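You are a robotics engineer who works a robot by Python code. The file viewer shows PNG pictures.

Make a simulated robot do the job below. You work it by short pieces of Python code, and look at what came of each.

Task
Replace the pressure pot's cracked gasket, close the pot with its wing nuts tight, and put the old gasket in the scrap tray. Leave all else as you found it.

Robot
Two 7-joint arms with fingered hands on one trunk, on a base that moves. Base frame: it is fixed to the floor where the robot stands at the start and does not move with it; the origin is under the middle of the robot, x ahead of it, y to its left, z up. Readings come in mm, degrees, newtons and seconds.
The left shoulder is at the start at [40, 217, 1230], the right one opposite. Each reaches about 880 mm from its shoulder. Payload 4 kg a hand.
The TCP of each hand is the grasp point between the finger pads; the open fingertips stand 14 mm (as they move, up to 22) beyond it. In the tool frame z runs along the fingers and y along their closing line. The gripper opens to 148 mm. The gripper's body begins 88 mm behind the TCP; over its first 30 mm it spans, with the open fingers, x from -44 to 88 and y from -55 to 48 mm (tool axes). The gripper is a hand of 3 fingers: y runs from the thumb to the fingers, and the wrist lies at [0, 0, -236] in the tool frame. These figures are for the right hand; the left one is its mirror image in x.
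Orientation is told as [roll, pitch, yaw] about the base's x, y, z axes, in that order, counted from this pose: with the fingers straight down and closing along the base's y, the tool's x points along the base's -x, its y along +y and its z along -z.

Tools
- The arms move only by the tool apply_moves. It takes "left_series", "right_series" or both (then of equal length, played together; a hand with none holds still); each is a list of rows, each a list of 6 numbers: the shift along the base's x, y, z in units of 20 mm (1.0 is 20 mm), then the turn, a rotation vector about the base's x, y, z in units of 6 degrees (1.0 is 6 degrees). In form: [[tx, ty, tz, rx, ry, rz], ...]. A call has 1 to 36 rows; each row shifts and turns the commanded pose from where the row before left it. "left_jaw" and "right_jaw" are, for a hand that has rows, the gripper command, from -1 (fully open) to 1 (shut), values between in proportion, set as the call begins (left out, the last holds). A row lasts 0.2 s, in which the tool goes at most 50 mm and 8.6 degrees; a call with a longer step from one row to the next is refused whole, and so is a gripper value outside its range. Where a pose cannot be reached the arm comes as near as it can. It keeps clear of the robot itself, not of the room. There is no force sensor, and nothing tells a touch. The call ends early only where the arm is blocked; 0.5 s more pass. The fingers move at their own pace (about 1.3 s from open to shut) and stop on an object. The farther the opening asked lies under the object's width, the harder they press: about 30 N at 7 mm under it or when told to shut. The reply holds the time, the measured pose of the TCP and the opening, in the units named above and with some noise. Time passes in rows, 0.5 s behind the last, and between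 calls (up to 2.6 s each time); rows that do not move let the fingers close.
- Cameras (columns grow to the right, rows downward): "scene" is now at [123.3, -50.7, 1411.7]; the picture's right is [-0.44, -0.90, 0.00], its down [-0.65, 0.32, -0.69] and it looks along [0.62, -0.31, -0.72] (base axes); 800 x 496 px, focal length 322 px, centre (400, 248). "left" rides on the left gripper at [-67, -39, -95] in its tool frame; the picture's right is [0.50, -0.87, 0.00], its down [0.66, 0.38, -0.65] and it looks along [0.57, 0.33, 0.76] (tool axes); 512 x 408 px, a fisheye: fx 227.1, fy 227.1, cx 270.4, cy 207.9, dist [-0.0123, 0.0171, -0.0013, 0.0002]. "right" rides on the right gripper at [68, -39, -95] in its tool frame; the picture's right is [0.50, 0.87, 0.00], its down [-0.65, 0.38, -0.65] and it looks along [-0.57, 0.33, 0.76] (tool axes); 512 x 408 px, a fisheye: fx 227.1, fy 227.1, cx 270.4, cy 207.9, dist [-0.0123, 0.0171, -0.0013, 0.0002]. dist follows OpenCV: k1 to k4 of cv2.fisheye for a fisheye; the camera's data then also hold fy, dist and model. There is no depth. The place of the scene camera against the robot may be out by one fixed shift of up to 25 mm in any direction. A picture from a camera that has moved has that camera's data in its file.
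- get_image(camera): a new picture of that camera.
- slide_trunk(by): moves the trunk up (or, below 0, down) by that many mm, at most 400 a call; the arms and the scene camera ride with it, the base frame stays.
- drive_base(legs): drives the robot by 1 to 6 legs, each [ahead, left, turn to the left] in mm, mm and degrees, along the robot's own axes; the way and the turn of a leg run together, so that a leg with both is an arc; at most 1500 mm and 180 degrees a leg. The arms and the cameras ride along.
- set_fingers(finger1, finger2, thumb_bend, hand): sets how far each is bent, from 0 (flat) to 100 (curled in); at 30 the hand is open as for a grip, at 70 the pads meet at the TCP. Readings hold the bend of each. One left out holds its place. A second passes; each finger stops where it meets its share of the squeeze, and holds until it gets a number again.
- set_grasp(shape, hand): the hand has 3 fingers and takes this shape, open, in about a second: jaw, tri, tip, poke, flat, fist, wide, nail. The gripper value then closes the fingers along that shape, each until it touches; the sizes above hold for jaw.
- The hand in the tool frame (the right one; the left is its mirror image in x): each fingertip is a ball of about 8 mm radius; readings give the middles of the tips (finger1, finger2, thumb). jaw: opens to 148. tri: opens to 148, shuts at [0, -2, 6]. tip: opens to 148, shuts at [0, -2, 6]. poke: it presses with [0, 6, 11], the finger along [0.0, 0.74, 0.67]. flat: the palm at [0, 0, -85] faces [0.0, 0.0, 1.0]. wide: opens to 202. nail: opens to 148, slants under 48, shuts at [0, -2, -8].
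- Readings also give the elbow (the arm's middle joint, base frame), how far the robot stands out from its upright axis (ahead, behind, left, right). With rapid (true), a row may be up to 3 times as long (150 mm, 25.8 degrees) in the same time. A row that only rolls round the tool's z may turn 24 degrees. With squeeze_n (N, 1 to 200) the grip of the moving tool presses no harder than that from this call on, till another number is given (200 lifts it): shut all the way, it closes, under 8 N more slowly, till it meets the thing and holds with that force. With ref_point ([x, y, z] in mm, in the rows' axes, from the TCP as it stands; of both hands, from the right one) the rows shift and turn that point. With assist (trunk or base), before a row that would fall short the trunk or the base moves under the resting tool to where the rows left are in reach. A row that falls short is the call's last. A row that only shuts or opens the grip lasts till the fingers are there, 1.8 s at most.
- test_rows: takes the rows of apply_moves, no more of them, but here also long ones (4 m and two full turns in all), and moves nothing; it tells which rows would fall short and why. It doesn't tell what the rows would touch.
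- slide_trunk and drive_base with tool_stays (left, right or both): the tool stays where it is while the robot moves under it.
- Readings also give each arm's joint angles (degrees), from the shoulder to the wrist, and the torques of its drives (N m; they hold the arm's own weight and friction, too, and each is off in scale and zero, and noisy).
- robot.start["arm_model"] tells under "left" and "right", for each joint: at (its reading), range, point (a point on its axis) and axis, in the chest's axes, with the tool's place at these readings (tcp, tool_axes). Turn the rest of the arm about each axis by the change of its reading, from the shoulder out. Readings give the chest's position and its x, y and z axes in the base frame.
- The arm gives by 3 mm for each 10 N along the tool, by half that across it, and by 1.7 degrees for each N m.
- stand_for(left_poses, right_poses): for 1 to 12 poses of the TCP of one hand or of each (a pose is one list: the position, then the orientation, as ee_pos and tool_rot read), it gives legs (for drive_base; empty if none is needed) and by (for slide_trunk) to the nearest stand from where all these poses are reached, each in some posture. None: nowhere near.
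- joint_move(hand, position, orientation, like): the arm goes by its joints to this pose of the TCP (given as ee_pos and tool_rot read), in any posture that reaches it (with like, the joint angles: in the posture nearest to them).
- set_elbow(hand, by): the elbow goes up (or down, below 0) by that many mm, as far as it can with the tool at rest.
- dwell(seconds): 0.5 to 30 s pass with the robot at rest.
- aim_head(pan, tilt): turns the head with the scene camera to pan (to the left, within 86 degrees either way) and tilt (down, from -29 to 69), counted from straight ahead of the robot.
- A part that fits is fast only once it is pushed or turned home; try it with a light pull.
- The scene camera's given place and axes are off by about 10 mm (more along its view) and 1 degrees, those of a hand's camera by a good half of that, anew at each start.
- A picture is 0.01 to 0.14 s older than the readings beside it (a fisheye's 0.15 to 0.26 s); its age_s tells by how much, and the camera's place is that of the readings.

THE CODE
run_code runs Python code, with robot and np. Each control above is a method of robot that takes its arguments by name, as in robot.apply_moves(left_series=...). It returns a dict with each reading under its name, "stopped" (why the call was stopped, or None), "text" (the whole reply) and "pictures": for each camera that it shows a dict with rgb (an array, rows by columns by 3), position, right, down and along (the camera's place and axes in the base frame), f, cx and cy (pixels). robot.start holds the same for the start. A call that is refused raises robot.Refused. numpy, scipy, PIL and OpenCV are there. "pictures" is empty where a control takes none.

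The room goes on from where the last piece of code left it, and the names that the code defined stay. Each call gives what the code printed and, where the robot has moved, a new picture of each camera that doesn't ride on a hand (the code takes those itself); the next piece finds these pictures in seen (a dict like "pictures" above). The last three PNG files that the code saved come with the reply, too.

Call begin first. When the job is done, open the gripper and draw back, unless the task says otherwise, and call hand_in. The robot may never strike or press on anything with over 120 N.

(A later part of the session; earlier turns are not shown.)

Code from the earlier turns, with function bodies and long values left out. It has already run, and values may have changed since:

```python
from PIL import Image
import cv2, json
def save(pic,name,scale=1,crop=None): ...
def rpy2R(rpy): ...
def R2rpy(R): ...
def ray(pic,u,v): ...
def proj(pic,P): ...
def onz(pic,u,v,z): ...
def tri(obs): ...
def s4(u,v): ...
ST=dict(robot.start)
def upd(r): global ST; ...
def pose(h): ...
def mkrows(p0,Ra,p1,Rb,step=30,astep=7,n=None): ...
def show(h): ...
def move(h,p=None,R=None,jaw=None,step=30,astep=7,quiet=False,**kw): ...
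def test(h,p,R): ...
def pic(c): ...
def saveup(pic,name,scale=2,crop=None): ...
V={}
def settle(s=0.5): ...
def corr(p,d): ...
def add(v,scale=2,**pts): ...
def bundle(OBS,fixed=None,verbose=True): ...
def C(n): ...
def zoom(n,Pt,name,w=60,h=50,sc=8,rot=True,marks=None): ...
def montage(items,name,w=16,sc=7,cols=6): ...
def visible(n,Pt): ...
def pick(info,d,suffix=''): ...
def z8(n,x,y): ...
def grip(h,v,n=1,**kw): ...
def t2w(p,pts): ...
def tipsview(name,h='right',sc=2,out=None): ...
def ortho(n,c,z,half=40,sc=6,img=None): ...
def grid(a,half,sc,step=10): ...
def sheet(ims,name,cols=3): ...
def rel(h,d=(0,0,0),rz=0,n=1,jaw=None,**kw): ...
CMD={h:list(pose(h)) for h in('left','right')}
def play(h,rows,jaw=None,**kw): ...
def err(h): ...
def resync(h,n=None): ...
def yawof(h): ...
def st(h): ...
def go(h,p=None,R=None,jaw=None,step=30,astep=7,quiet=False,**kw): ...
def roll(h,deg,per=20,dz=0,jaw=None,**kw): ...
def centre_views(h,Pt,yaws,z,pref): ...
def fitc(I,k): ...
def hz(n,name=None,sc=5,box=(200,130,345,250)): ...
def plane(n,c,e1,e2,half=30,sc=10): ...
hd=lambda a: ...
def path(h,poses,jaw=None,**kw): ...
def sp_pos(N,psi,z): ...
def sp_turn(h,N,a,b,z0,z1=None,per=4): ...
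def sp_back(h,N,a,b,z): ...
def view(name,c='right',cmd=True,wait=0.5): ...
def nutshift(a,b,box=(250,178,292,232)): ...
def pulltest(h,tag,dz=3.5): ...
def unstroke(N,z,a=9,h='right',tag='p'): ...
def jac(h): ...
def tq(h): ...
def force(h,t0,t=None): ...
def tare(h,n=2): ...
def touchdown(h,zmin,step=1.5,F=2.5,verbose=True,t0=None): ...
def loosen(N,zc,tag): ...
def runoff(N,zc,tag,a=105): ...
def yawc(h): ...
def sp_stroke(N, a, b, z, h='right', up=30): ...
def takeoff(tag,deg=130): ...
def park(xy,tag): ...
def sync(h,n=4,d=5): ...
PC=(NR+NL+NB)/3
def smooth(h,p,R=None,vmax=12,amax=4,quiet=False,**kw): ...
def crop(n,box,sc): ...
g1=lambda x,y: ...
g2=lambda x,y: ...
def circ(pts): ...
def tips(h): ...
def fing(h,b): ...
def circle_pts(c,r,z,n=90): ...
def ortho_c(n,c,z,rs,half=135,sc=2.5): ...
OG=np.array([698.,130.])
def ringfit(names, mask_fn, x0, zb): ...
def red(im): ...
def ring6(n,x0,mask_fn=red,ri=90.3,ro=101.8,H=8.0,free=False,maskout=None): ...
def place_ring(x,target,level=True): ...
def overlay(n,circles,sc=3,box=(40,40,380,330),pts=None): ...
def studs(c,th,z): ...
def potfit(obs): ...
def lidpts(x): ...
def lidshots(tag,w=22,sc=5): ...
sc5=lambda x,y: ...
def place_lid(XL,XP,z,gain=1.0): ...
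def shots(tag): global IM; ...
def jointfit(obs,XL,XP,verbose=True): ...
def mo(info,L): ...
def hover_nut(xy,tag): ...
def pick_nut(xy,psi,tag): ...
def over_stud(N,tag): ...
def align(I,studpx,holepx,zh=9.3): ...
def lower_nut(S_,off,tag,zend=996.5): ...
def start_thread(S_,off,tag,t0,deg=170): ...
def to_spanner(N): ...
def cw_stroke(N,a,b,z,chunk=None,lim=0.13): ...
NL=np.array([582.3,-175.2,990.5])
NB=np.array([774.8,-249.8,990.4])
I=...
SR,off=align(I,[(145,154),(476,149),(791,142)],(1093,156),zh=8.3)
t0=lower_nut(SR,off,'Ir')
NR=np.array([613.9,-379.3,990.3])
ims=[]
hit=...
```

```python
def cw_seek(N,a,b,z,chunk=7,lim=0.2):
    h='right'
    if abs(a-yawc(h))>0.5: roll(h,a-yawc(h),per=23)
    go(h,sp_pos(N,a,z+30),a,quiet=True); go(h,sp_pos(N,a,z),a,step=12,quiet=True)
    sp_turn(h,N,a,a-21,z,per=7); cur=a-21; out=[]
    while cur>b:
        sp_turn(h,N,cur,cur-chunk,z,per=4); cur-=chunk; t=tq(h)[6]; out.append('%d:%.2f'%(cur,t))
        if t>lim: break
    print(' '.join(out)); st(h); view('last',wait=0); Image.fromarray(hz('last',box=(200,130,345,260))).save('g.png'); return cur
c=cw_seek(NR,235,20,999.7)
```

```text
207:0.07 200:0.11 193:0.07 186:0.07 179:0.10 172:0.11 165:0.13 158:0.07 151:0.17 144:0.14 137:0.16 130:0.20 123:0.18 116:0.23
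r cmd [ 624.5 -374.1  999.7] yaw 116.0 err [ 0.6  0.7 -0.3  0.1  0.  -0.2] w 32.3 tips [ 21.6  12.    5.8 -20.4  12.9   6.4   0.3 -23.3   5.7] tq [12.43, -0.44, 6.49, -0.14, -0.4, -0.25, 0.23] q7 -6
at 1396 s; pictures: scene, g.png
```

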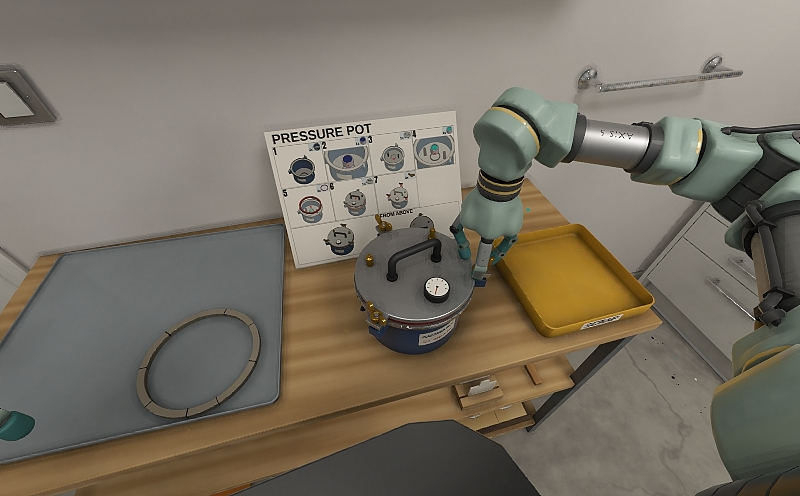

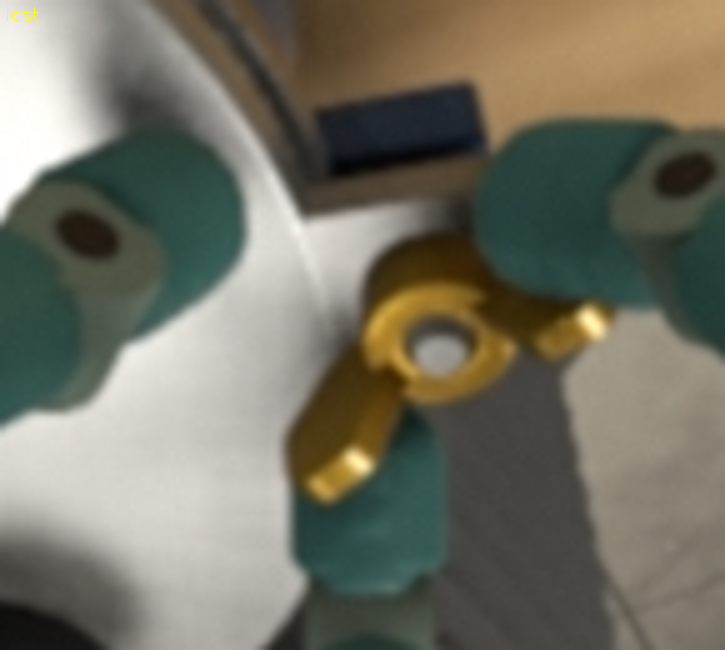

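```python
def tighten(N,cur,z,lim=0.55,maxdeg=48):
    h='right'; ims=[]; c0=cur
    while c0-cur<maxdeg:
        sp_turn(h,N,cur,cur-4,z,per=2); cur-=4; view('tt',wait=0.5); t=tq(h)
        print(cur,t[4:],err(h)[:3],np.array(ST[h+'_fingertips']).ravel()[:6],'tq7 %.2f'%t[6])
        a=grid(ortho('tt',N,999,32,3.5),32,3.5); cv2.putText(a,'%d %.2f'%(cur,t[6]),(3,14),cv2.FONT_HERSHEY_SIMPLEX,0.5,(255,255,0),1); ims.append(a)
        if t[6]>lim: break
    sheet(ims,'g.png',6); return cur
c=tighten(NR,c,999.7)
```

```text
112 [-0.5 -0.4  0.2] [ 0.2 -0.  -0.2] [ 21.6  12.    5.8 -20.4  12.9   6.4] tq7 0.22
108 [-0.5 -0.4  0.2] [-0.8 -0.1 -1. ] [ 20.7  11.4   5.6 -20.6  11.7   5. ] tq7 0.21
104 [-0.8 -0.5  0.2] [-0.  -0.3  0.1] [ 21.1  11.4   5.8 -20.1  11.9   6.3] tq7 0.22
100 [-0.7 -0.5  0.2] [ 0.4 -0.   1.1] [ 21.1  11.4   5.8 -21.2  11.8   6.9] tq7 0.21
96 [-0.5 -0.3  0.3] [-1.9  0.3 -0.5] [ 19.6  11.1   6.2 -21.2  11.8   6.9] tq7 0.30
92 [-0.8 -0.3  0.3] [-0.9 -1.5 -1.8] [ 20.1  12.1   6.5 -20.5  12.3   5.7] tq7 0.29
88 [-0.7 -0.4  0.3] [-1.1 -0.2 -1.3] [ 20.1  12.1   6.5 -20.5  12.3   5.7] tq7 0.29
84 [-0.8 -0.4  0.3] [ 1.  -0.5 -0.4] [ 21.6  11.7   6.5 -20.5  12.3   5.7] tq7 0.30
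80 [-0.8 -0.4  0.3] [ 1.   0.2 -0.3] [ 21.6  11.7   6.5 -19.8  12.1   6. ] tq7 0.31
76 [-0.7 -0.3  0.3] [-1.2  0.1 -0.7] [ 20.6  12.4   5.5 -21.4  12.3   5.7] tq7 0.33
72 [-0.8 -0.3  0.4] [-1.1  0.3 -0.7] [ 20.4  11.9   5.8 -21.4  12.3   5.7] tq7 0.36
68 [-0.8 -0.5  0.4] [-1.5  1.4 -1.5] [ 20.4  11.9   5.8 -21.6  12.2   6.1] tq7 0.41
at 1413 s; pictures: scene, g.png
```

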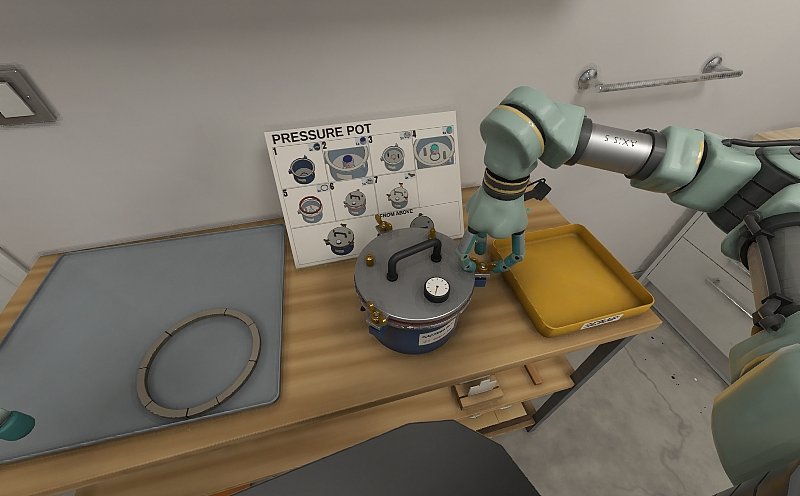

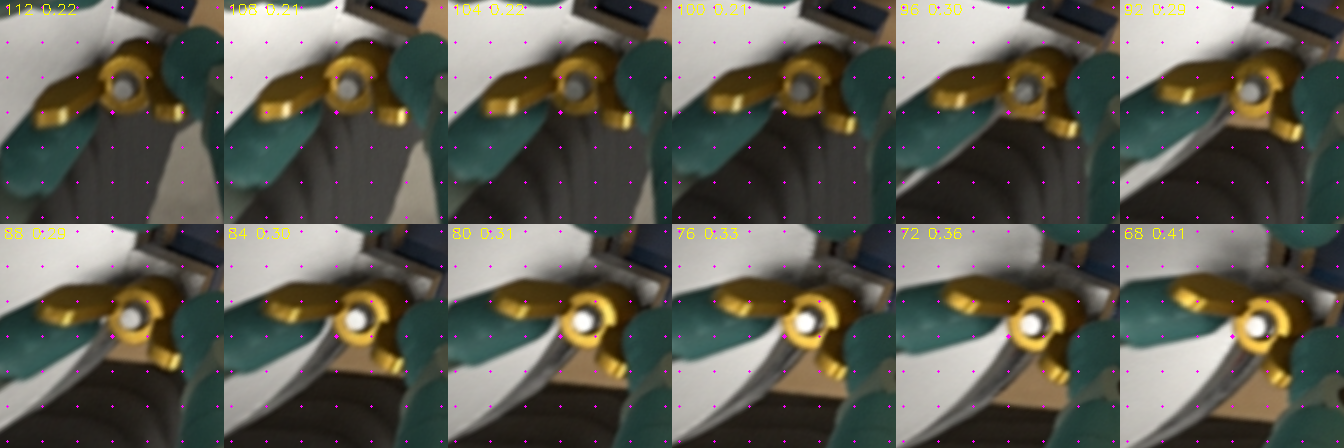

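```python
c=tighten(NR,c,999.7,lim=0.62,maxdeg=72)
```

```text
64 [-0.4 -0.1  0.4] [-1.6  0.6 -1.4] [ 20.4  11.9   5.8 -21.2  11.4   6.2] tq7 0.41
60 [-0.7 -0.3  0.4] [-0.2  0.9  0.3] [ 20.4  11.9   5.8 -21.2  11.4   6.2] tq7 0.42
56 [-0.8 -0.3  0.5] [ 0.   0.2 -0.3] [ 20.2  12.    5.9 -21.2  11.4   6.2] tq7 0.45
52 [-1.  -0.2  0.5] [-1.1  1.  -1.6] [ 21.1  11.9   6.  -21.2  11.4   6.2] tq7 0.47
48 [-0.9 -0.2  0.5] [-1.7  0.2 -0.2] [ 19.8  11.5   6.3 -21.2  12.7   6.9] tq7 0.49
44 [-0.9  0.   0.5] [-1.1  0.9 -0.2] [ 20.8  12.1   6.1 -20.4  12.1   6. ] tq7 0.53
40 [-1.1 -0.1  0.5] [ 0.   0.5 -0.1] [ 20.8  12.1   6.1 -20.8  12.6   5.1] tq7 0.53
36 [-0.8 -0.   0.5] [-0.8  1.6 -1.4] [ 20.3  12.1   6.2 -21.2  12.3   6.2] tq7 0.50
32 [-1.  -0.   0.5] [-0.7  1.6 -1.4] [ 20.3  12.1   6.2 -21.2  12.3   6.2] tq7 0.54
28 [-0.8  0.   0.6] [-0.3  0.7 -0.2] [ 20.3  12.1   6.2 -21.2  12.3   6.2] tq7 0.58
24 [-0.8  0.2  0.7] [-1.3  0.1 -0.9] [ 21.   10.1   6.3 -21.1  12.8   6.2] tq7 0.73
at 1428 s; pictures: scene, g.png
```

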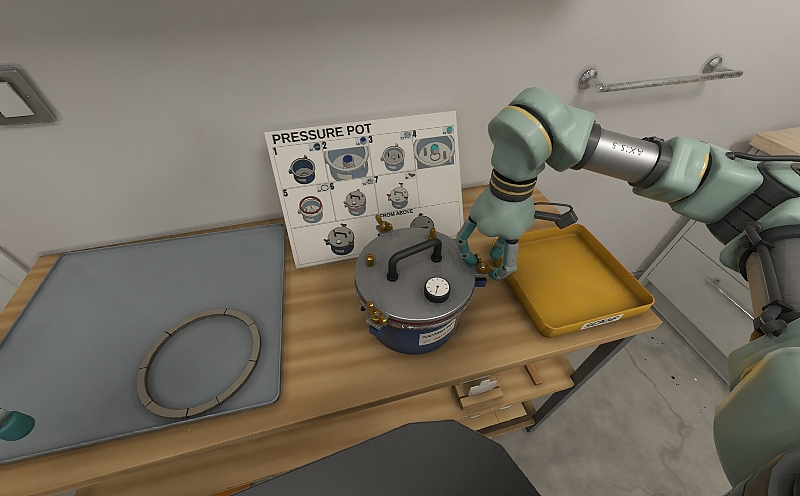

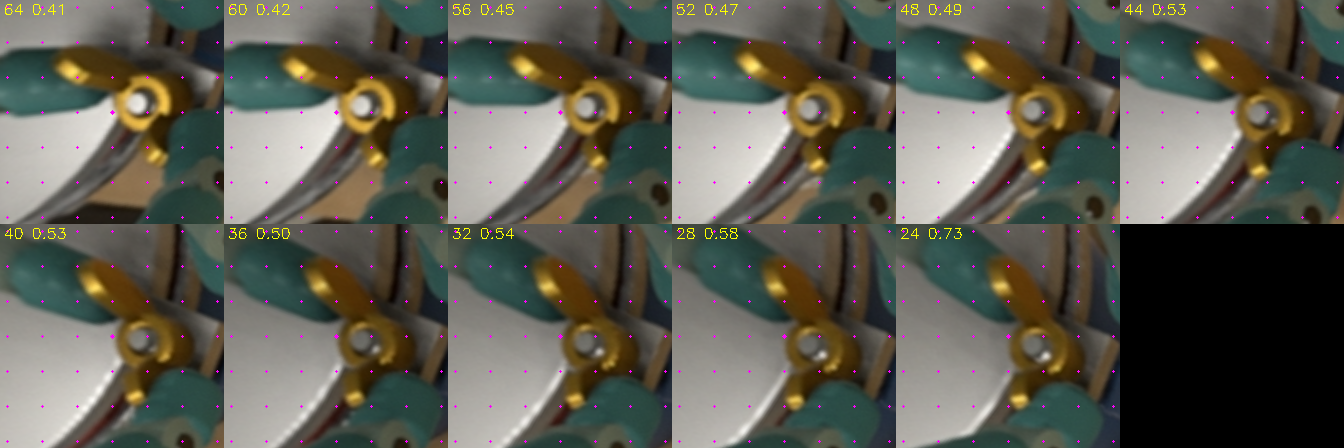

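```python
def release_sp(N,cur,z):
    h='right'; sp_turn(h,N,cur,cur+36,z,per=4); settle(); go(h,sp_pos(N,cur+36,z+32),cur+36,step=12,quiet=True)
def travel(N,psi):
    h='right'; go(h,[*CMD[h][0][:2],1075],yawc(h),step=20,quiet=True); roll(h,psi-yawc(h),per=23)
    go(h,sp_pos(N,psi,1075),psi,step=25,quiet=True); go(h,sp_pos(N,psi,1032),psi,step=20,quiet=True); sync(h,4,2)
release_sp(NR,c,999.7); view('fR')
travel(NB,260); view('fB0')
sheet([grid(ortho('fR',NR,999,35,6),35,6),grid(ortho('fB0',NB,990.4,35,6),35,6)],'o.png',2)
```

```text
resync right [0.05, 0.43, 0.55, -0.22, -0.11, -0.35]
at 1443 s; pictures: scene, o.png
```

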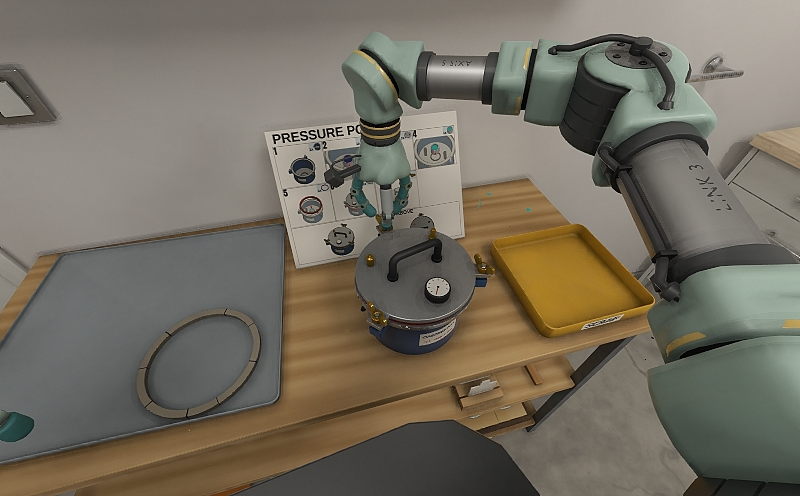

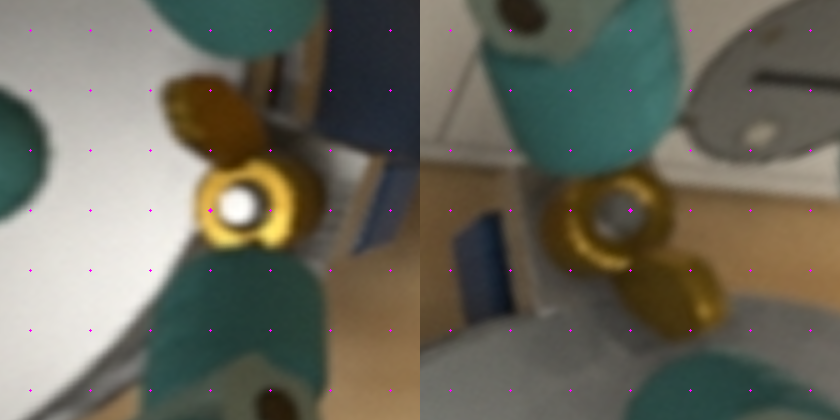

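```python
c,hit=cw_stroke(NB,260,20,1000,chunk=30,lim=0.17); print(c,hit)
if not hit:
    c=cw_seek(NB,235,20,999.7,lim=0.42)
    c=tighten(NB,c,999.7,lim=0.66,maxdeg=60)
```

```text
[(230, np.float64(0.08)), (200, np.float64(0.14)), (170, np.float64(0.04)), (140, np.float64(0.15)), (110, np.float64(0.1)), (80, np.float64(0.16)), (50, np.float64(0.19)), (20, np.float64(0.18))] [ 0.3  0.2 -0.6]
20 False
207:0.02 200:0.09 193:0.11 186:0.17 179:0.20 172:0.27 165:0.34 158:0.65
r cmd [ 779.2 -238.9  999.7] yaw 158.0 err [-0.4 -0.7  0.   0.1 -0.   1.3] w 32.8 tips [ 20.1   7.1   4.  -20.1  17.2   6.3   0.3 -23.3   5.7] tq [18.48, -0.88, 6.37, 0.23, 0.57, 0.12, 0.65] q7 -54
154 [0.6 0.4 1. ] [-0.8 -0.9  0. ] [ 22.4   5.8   5.6 -21.2  18.2   6.7] tq7 1.04
at 1475 s; pictures: scene, g.png
```

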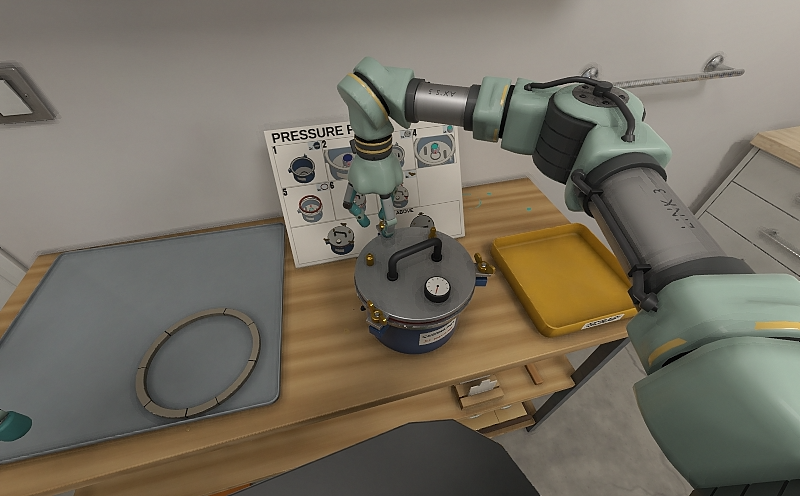

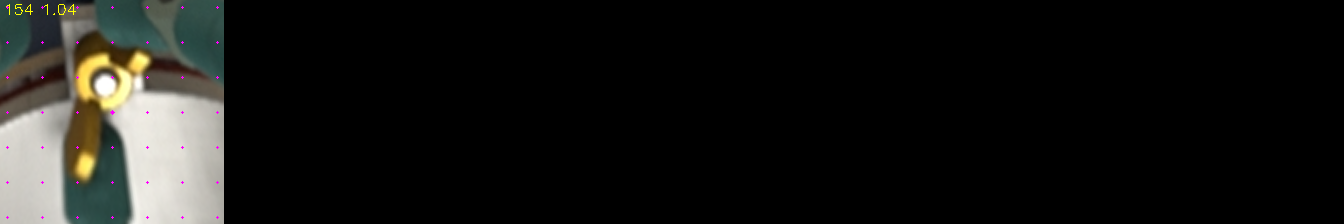

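```python
release_sp(NB,c,999.7)
def sideviews(N,theta,tag,z=1010):
    h='right'; y=(theta+60)%180; y=y+180 if y<40 else y
    go(h,[N[0],N[1],1034],yawc(h),jaw=0.15,quiet=True); roll(h,y-yawc(h),per=20); sync(h,4,2)
    go(h,[N[0],N[1],z],y,step=10,quiet=True); view(tag+'0')
    y2=y-60 if y>110 else y+120
    roll(h,y2-y); view(tag+'1')
    go(h,[N[0],N[1],1034],y2,step=10,quiet=True); print(tag,y,y2)
sideviews(NB,152,'vB')
sheet([crop(n,(235,150,310,225),8) for n in['Ba1','vB0','Ba2','vB1']],'g.png',2)
```

```text
resync right [-0.15, -0.4, -0.0, 0.19, 0.21, -0.0]
vB 212 152
at 1487 s; pictures: scene, g.png
```

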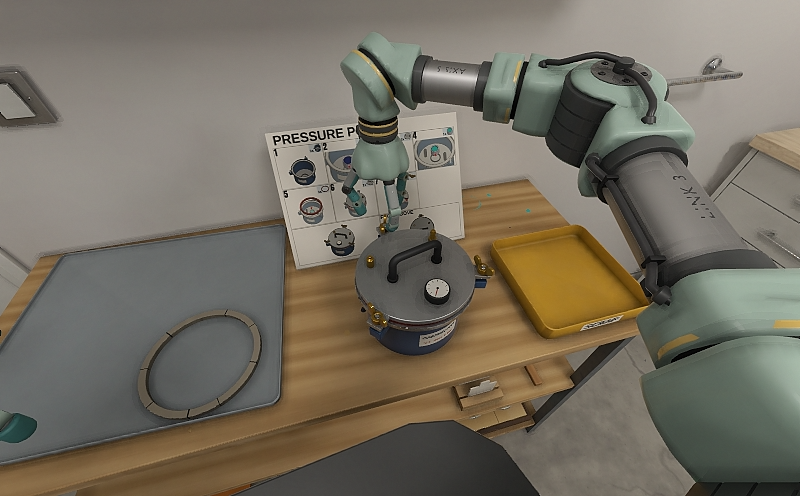

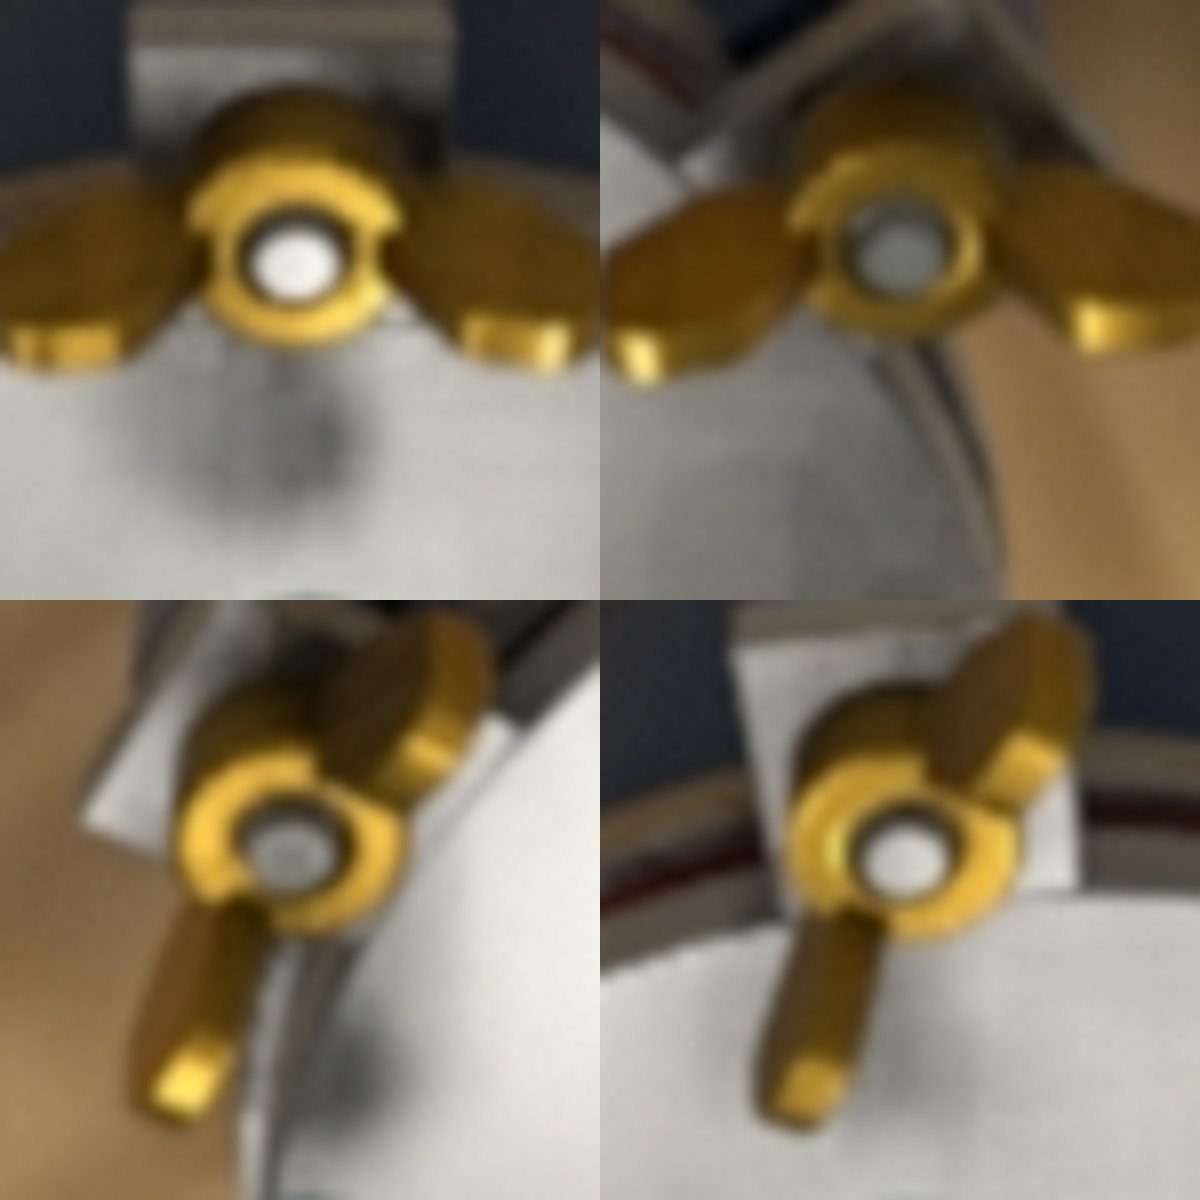

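```python
grip('right',0.576); settle()
travel(NL,262)
c=cw_seek(NL,262,25,1000,chunk=10,lim=0.3)
if c<=25 and tq('right')[6]<=0.3:
    release_sp(NL,c,1000); th=c-20
    c=cw_seek(NL,th+180+60,20,999.7,chunk=5,lim=0.3)
```

```text
right jaw 0.576 w 31.6 bend [62.0, 62.0, 61.0] tips [[20.3, 11.8, 5.8], [-20.0, 11.7, 6.1], [-1.1, -23.4, 6.2]]
resync right [0.59, 0.56, -0.22, -0.0, 0.0, 0.1]
231:0.08 221:0.10 211:0.10 201:0.11 191:0.10 181:0.09 171:0.11 161:0.02 151:0.10 141:0.09 131:0.05 121:0.10 111:0.09 101:0.10 91:0.03 81:0.09 71:0.08 61:0.11 51:0.11 41:0.02 31:0.10 21:0.11
r cmd [ 586.5 -186.2 1000. ] yaw 21.0 err [-0.3  0.1  0.4  0.2  0.6  0.5] w 31.8 tips [ 20.5  11.9   6.7 -20.2  11.5   6.3  -1.1 -23.4   6.2] tq [14.18, 1.3, 5.17, 1.4, 0.17, 0.65, 0.11] q7 109
215:0.08 210:0.08 205:0.01 200:0.09 195:0.12 190:0.14 185:0.15 180:0.16 175:0.15 170:0.17 165:0.17 160:0.20 155:0.22 150:0.23 145:0.25 140:0.20 135:0.29 130:0.29 125:0.29 120:0.31
r cmd [ 592.5 -169.3  999.7] yaw 120.0 err [-0.3  0.9  0.7 -0.4  0.2  1. ] w 31.0 tips [ 21.2  12.2   5.5 -20.6  11.9   6.5  -1.1 -23.4   6.2] tq [14.54, 0.85, 5.47, 0.32, 0.0, 0.56, 0.31] q7 22
at 1550 s; pictures: scene, g.png
```

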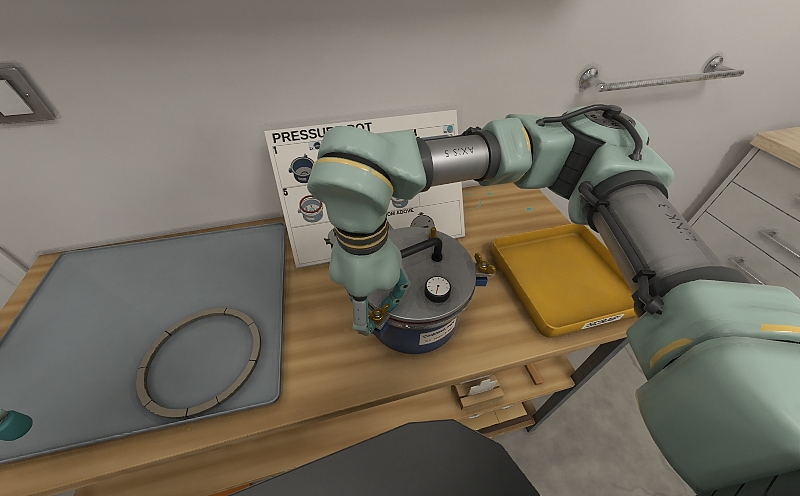

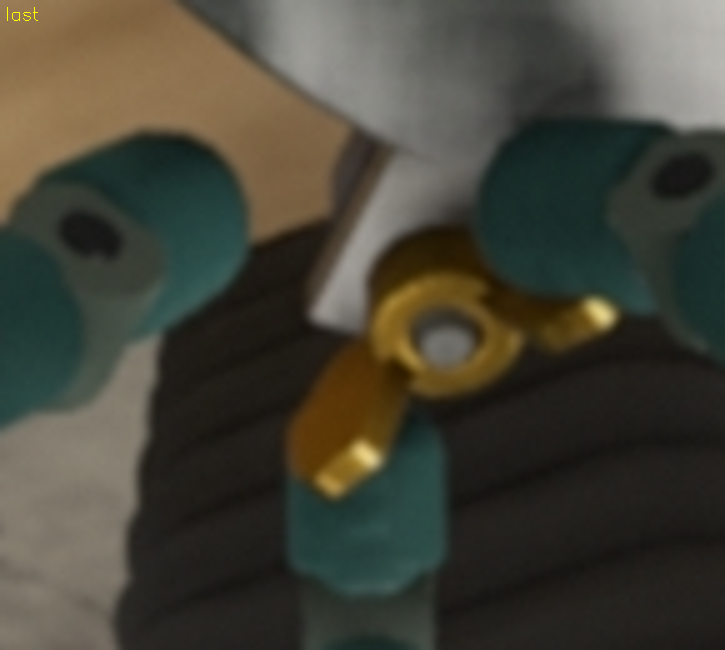

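```python
c=tighten(NL,c,999.7,lim=0.68,maxdeg=96)
```

```text
116 [0.2 0.5 0.3] [-0.4  0.6  2. ] [ 22.1  11.8   6.  -20.9  11.9   6.1] tq7 0.29
112 [0.2 0.5 0.3] [-0.4  1.4  1.3] [ 22.1  11.8   6.  -20.9  11.9   6.1] tq7 0.28
108 [0.5 0.8 0.3] [-0.5 -0.   0.8] [ 19.8  11.    6.7 -21.4  11.1   5.8] tq7 0.33
104 [0.4 0.7 0.3] [1.5 1.2 0.6] [ 20.9  11.9   6.4 -21.8  11.8   6.2] tq7 0.34
100 [0.5 0.8 0.3] [-0.   0.1  0.5] [ 20.2  10.9   6.3 -21.8  11.8   6.2] tq7 0.35
96 [0.6 0.8 0.4] [ 0.3  0.3 -0.8] [ 19.8  12.2   5.1 -21.8  11.8   6.2] tq7 0.36
92 [0.6 0.6 0.4] [0.6 1.2 0. ] [ 21.5  12.3   5.6 -21.8  11.8   6.2] tq7 0.37
88 [0.5 0.7 0.4] [0.8 1.4 0. ] [ 21.1  11.8   5.7 -19.8  11.8   5.8] tq7 0.40
84 [0.5 0.8 0.5] [-0.5  1.3 -0.2] [ 21.1  12.    5.8 -21.4  11.7   6.3] tq7 0.45
80 [0.7 0.9 0.4] [-0.3  0.8  0.4] [ 20.4  12.    6.1 -21.4  11.7   6.3] tq7 0.44
76 [0.8 0.8 0.5] [-0.7  0.7  0. ] [ 20.4  11.1   6.5 -21.4  11.7   6.3] tq7 0.48
72 [0.8 1.1 0.5] [-1.   0.1  1.1] [ 20.5  11.4   6.  -21.4  11.7   6.3] tq7 0.46
68 [0.7 1.1 0.5] [-0.5  0.   0.9] [ 20.5  11.5   5.9 -21.4  11.7   6.3] tq7 0.49
64 [0.6 0.9 0.5] [ 0.2  1.1 -0.8] [ 20.5  11.5   5.9 -21.4  11.7   6.3] tq7 0.52
60 [0.5 0.9 0.6] [-0.   0.1 -0.2] [ 20.5  11.5   5.9 -20.5  11.6   6. ] tq7 0.55
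56 [0.6 1.1 0.6] [-0.8  0.8  1.2] [ 20.6  11.5   6.  -21.1  12.    5.2] tq7 0.55
52 [0.5 0.9 0.6] [-0.7  0.2  0.3] [ 20.6  11.5   6.  -21.1  12.    5.2] tq7 0.56
48 [0.4 1.1 0.6] [0.  1.1 0.3] [ 20.6  11.5   6.  -20.8  11.7   6.7] tq7 0.60
44 [0.6 1.2 0.6] [0.2 1.4 0.1] [ 21.1  12.    5.7 -20.8  11.7   6.7] tq7 0.61
40 [0.6 1.2 0.7] [ 0.7 -0.3  2.1] [ 20.3  11.4   6.2 -20.8  11.7   6.7] tq7 0.65
36 [0.8 1.3 0.7] [0.4 0.7 0.2] [ 20.2  10.9   6.2 -20.8  11.7   6.7] tq7 0.67
32 [0.7 1.4 0.7] [0.8 0.7 0.2] [ 21.6  11.1   5.8 -21.   12.9   6. ] tq7 0.74
at 1580 s; pictures: scene, g.png
```

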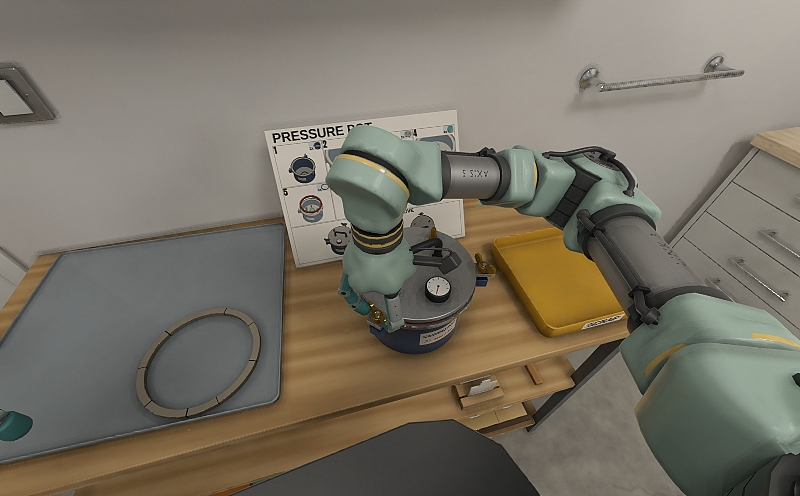

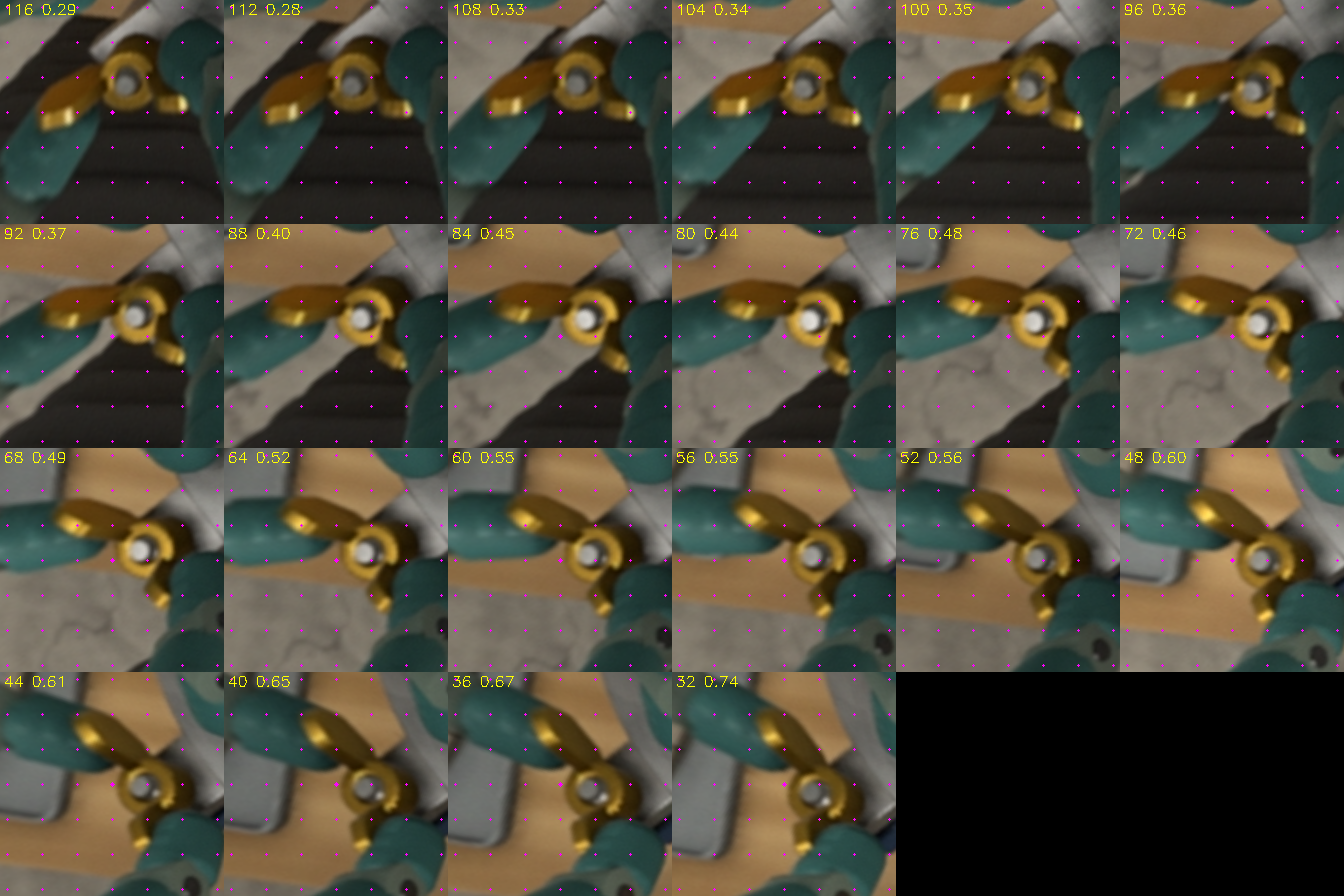

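```python
c=tighten(NL,c,999.7,lim=0.85,maxdeg=20)
```

```text
28 [0.7 1.2 0.9] [-0.8  0.6 -0.2] [ 20.2   9.1   5.7 -21.   14.    5.5] tq7 0.95
at 1582 s; pictures: scene, g.png
```

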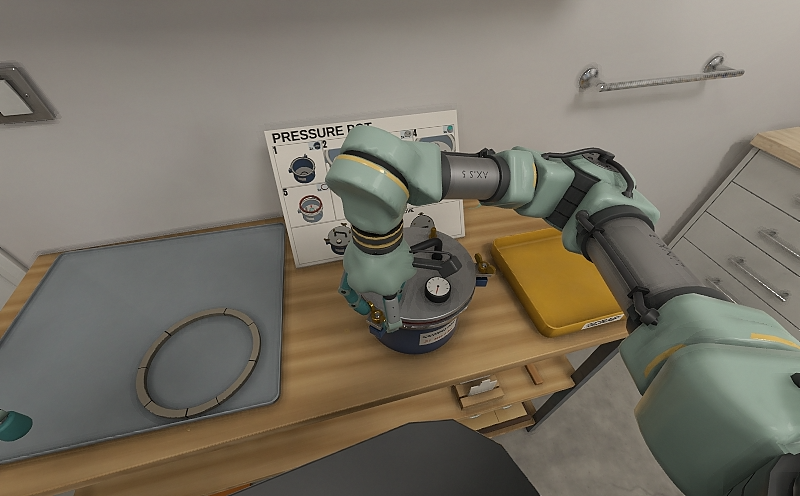

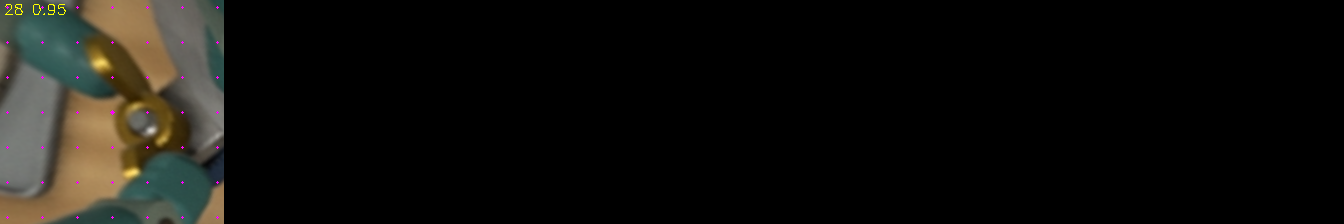

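```python
print(c, NL, NB, NR, PC, OG)
print(st('right'))
```

```text
28 [ 582.3 -175.2  990.5] [ 774.8 -249.8  990.4] [ 613.9 -379.3  990.3] [ 656.6 -268.3  990.6] [698. 130.]
r cmd [ 587.8 -185.6  999.7] yaw 28.0 err [-0.8  0.6 -0.2  0.1  0.   1.8] w 31.8 tips [ 20.2   9.1   5.7 -21.   14.    5.5  -1.1 -23.4   6.2] tq [14.14, 2.03, 5.0, 0.97, 0.69, 1.25, 0.95] q7 102
None
at 1582 s; pictures: none, as the robot has not moved
```

```python
release_sp(NL,c,999.7); st('right')
view('Lend'); 
travel(NB,212); st('right'); view('Bchk')
sheet([grid(ortho('Lend',NL,999,40,4),40,4),grid(ortho('Bchk',NB,999,40,4),40,4)],'g.png',2)
```

```text
r cmd [ 592.9 -180.4 1031.7] yaw 64.0 err [-0.6  1.8 -0.1 -0.4  0.3  0.1] w 31.7 tips [ 20.   11.8   5.4 -20.2  12.5   5.2  -1.1 -23.4   6.2] tq [15.7, 0.39, 5.87, 0.91, 0.17, 0.09, 0.03] q7 71
resync right [-0.8, -0.11, -0.42, -0.17, -0.11, 0.2]
r cmd [ 767.8 -239.9 1031.6] yaw -147.8 err [ 0.4  0.2  1.3 -0.  -0.   0. ] w 31.9 tips [ 20.   11.8   5.4 -21.4  12.    5.   -1.1 -23.4   6.2] tq [18.05, -0.94, 5.76, -0.74, 0.06, -0.09, 0.07] q7 -103
at 1595 s; pictures: scene, g.png
```

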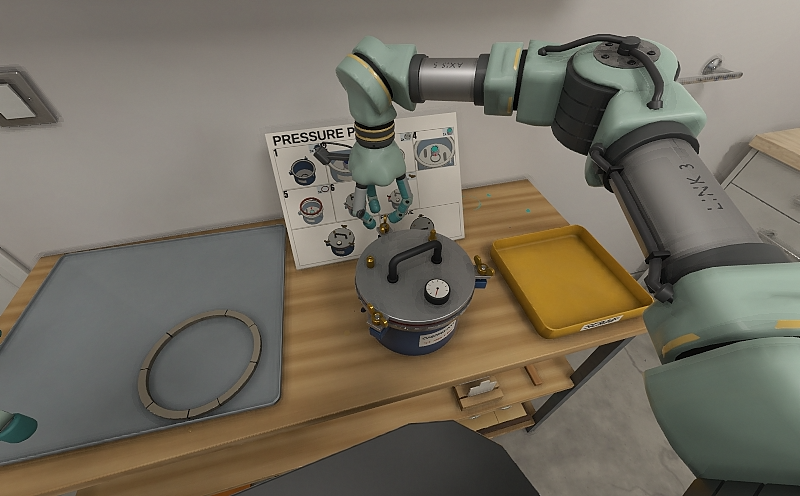

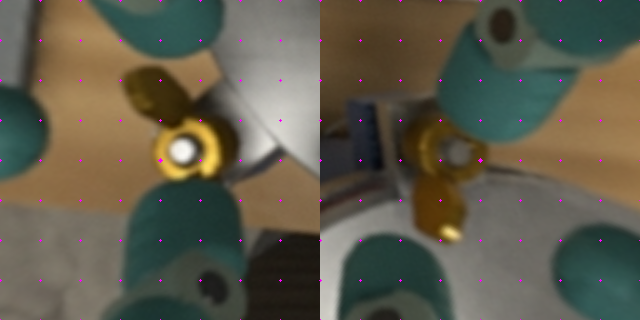

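```python
print(yawc('right'))
assert abs(yawc('right')-212)<2
c=cw_seek(NB,212,150,999.7,chunk=5,lim=0.3); print(c)
```

```text
212.19999999999987
186:0.03 181:0.02 176:0.15 171:0.21 166:0.58
r cmd [ 777.7 -238.4  999.7] yaw 166.0 err [-0.4  0.4  1.6  0.1 -0.1  0.7] w 31.9 tips [ 21.1   8.7   6.3 -22.3  15.7   7.6  -1.1 -23.4   6.2] tq [18.25, -0.73, 5.45, 0.4, 0.74, 0.71, 0.58] q7 -59
166
at 1603 s; pictures: scene, g.png
```

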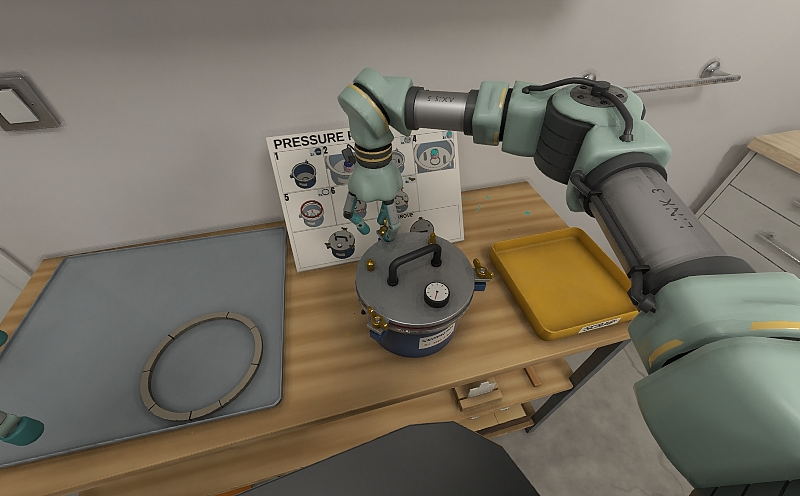

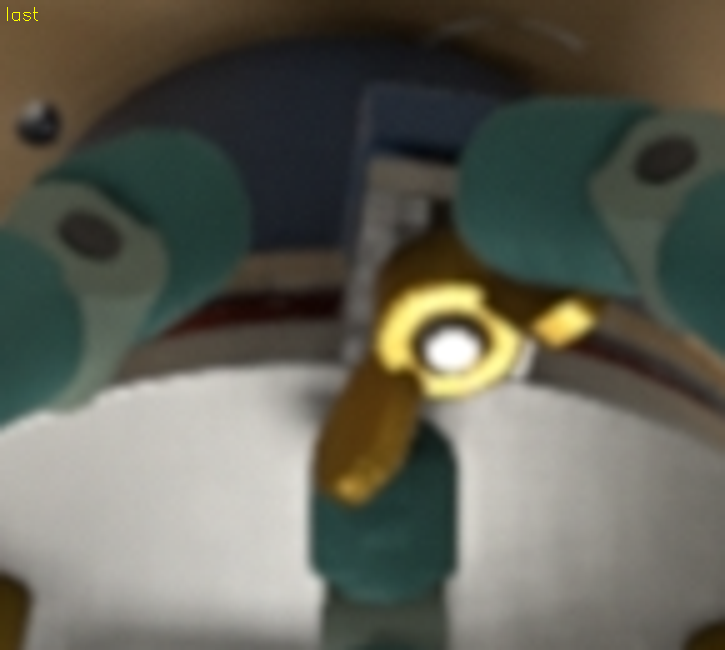

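```python
c=tighten(NB,c,999.7,lim=0.85,maxdeg=16); print(c)
```

```text
162 [0.6 0.5 0.9] [0.5 0.4 0.2] [ 21.3   7.7   4.9 -21.9  16.5   7. ] tq7 0.89
162
at 1605 s; pictures: scene, g.png
```

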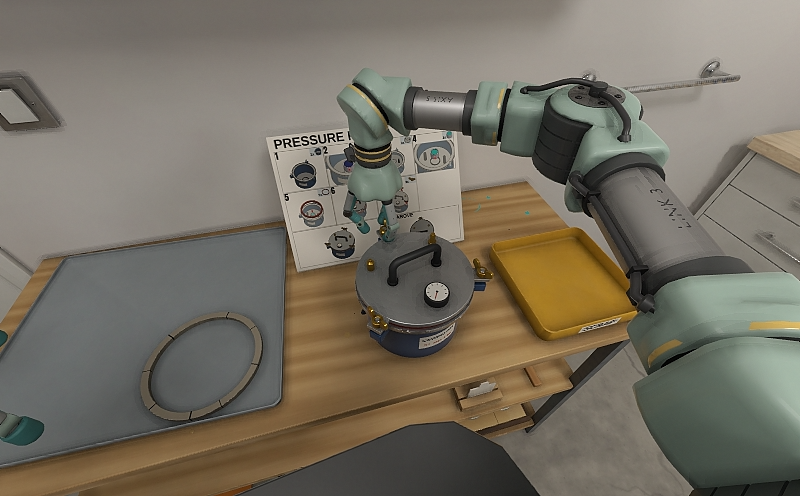

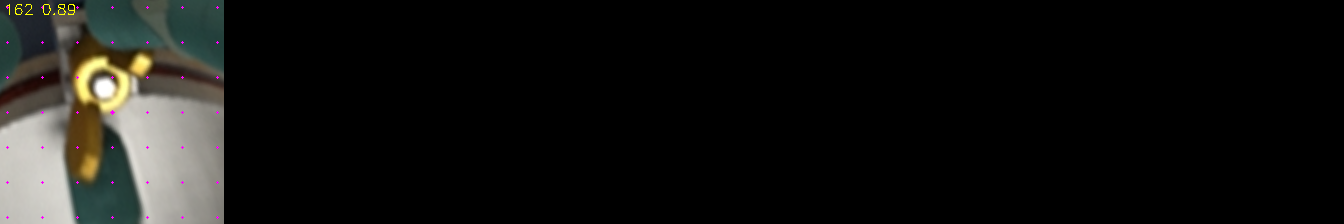

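```python
release_sp(NB,c,999.7); st('right')
travel(NR,69); st('right'); view('Rchk')
sheet([grid(ortho('Rchk',NR,999,40,6),40,6)],'g.png',1); print(yawc('right'))
```

```text
r cmd [ 771.2 -238.6 1031.7] yaw -162.0 err [-0.1 -0.2  0.1  0.  -0.1 -0.4] w 31.5 tips [ 20.   12.4   6.1 -18.8  10.8   4.8  -1.1 -23.4   6.2] tq [19.0, -0.93, 5.75, -0.44, 0.14, 0.08, 0.0] q7 -89
resync right [1.26, -0.37, 0.8, -0.3, 0.12, -0.1]
r cmd [ 626.2 -383.9 1032.8] yaw 68.9 err [-0.2  0.5  0.9  0.  -0.  -0. ] w 31.4 tips [ 20.   12.4   6.1 -19.9  12.1   5.2  -1.1 -23.4   6.2] tq [12.25, -0.04, 5.9, 0.43, 0.07, -0.02, -0.01] q7 37
68.90000000475952
at 1619 s; pictures: scene, g.png
```

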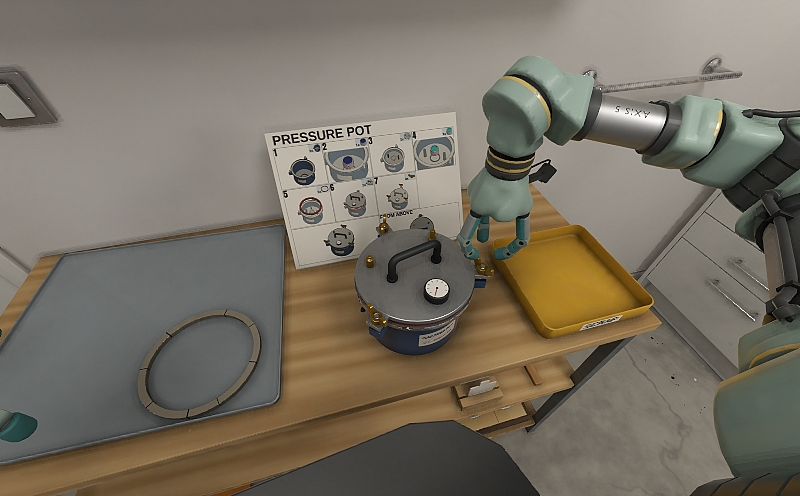

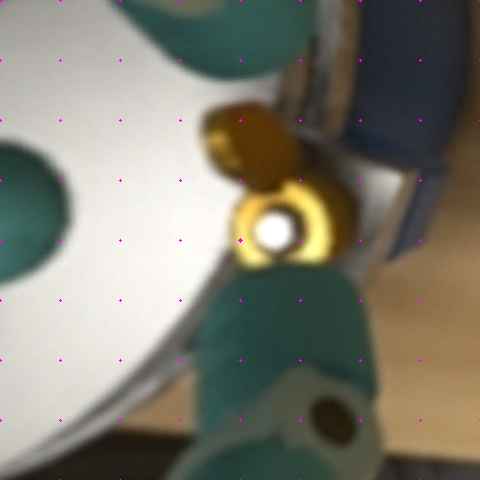

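```python
c=cw_seek(NR,69,8,999.7,chunk=5,lim=0.3); print(c)
c=tighten(NR,c,999.7,lim=0.75,maxdeg=16); print(c)
```

```text
43:0.06 38:0.11 33:0.09 28:0.22 23:0.45
r cmd [ 618.5 -390.2  999.7] yaw 23.0 err [-0.8  1.  -0.4  0.  -0.1  0.8] w 32.2 tips [ 20.4   9.2   5.9 -22.3  15.    6.4  -1.1 -23.4   6.2] tq [12.18, 1.73, 5.85, 0.34, -0.17, -0.05, 0.45] q7 82
23
19 [-0.2 -0.2  0.8] [-1.8 -0.   0.2] [ 21.2   8.5   6.7 -21.4  15.7   7.8] tq7 0.78
19
at 1628 s; pictures: scene, g.png
```

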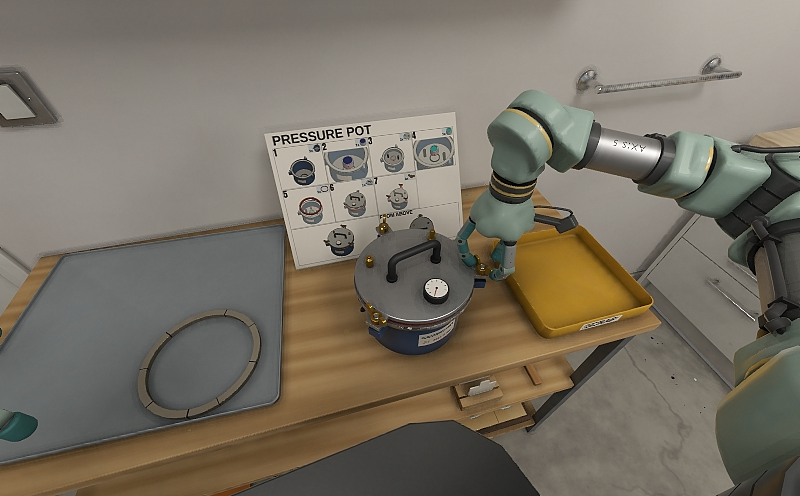

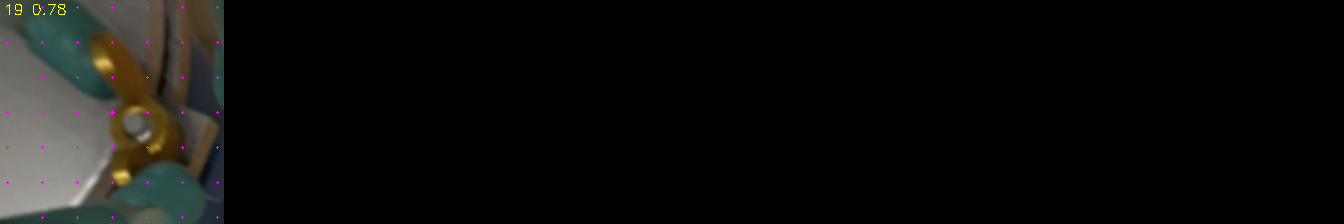

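```python
release_sp(NR,c,999.7); go('right',[*CMD['right'][0][:2],1100],yawc('right'),step=20)
view('topchk')
print(ST['right_elbow'] if 'right_elbow' in ST else [k for k in ST])
for ph in (180,210,240,270):
    p=np.r_[OG+90*hd(ph)[:2],845]
    print(ph,p, test('right',p,[0,0,ph+90-360 if ph+90>265 else ph+90])[:400])
    print()
save(V['topchk'],'g.png',2)
```

```text
r cmd [ 623.6 -386.1 1100. ] yaw 55.0 err [-0.1  2.5  1.4  0.1 -0.4 -0.1] w 31.4 tips [ 20.3  12.6   5.7 -20.   10.3   5.9  -1.1 -23.4   6.2] tq [12.78, -2.32, 5.68, 0.08, 0.1, 0.05, 0.08] q7 44
[441.5, -590.8, 1271.6]
180 [608. 130. 845.] right hand would fall short: row 14, 15, 16, 17, 18, 19 (row 14: joint 5, 7 at its end (1 is at the shoulder); short by 20.0 mm and 5.0 degrees; another posture of the arm reaches the last pose; with assist the robot looks for a place from which the rows are in reach)
right fingertips at the last pose, as now bent (base frame): [[620.0, 150.0, 838.0], [619.0, 110.0, 838.0], [584.0, 130.0, 838.0]]

210 [620.1  85.  845. ] right hand would fall short: row 14, 15 (row 14: joint 5, 7 at its end (1 is at the shoulder); short by 30.0 mm and 7.0 degrees; another posture of the arm reaches the last pose; with assist the robot looks for a place from which the rows are in reach)
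right fingertips at the last pose, as now bent (base frame): [[621.0, 107.0, 838.0], [640.0, 72.0, 838.0], [600.0, 72.0, 838.0]]

240 [653.   52.1 845. ] every row is in reach
right fingertips at the last pose, as now bent (base frame): [[642.0, 72.0, 838.0], [676.0, 51.0, 838.0], [641.0, 31.0, 838.0]]

270 [698.  40. 845.] every row is in reach
right fingertips at the last pose, as now bent (base frame): [[677.0, 50.0, 838.0], [717.0, 50.0, 838.0], [697.0, 14.0, 838.0]]
at 1634 s; pictures: scene, g.png
```

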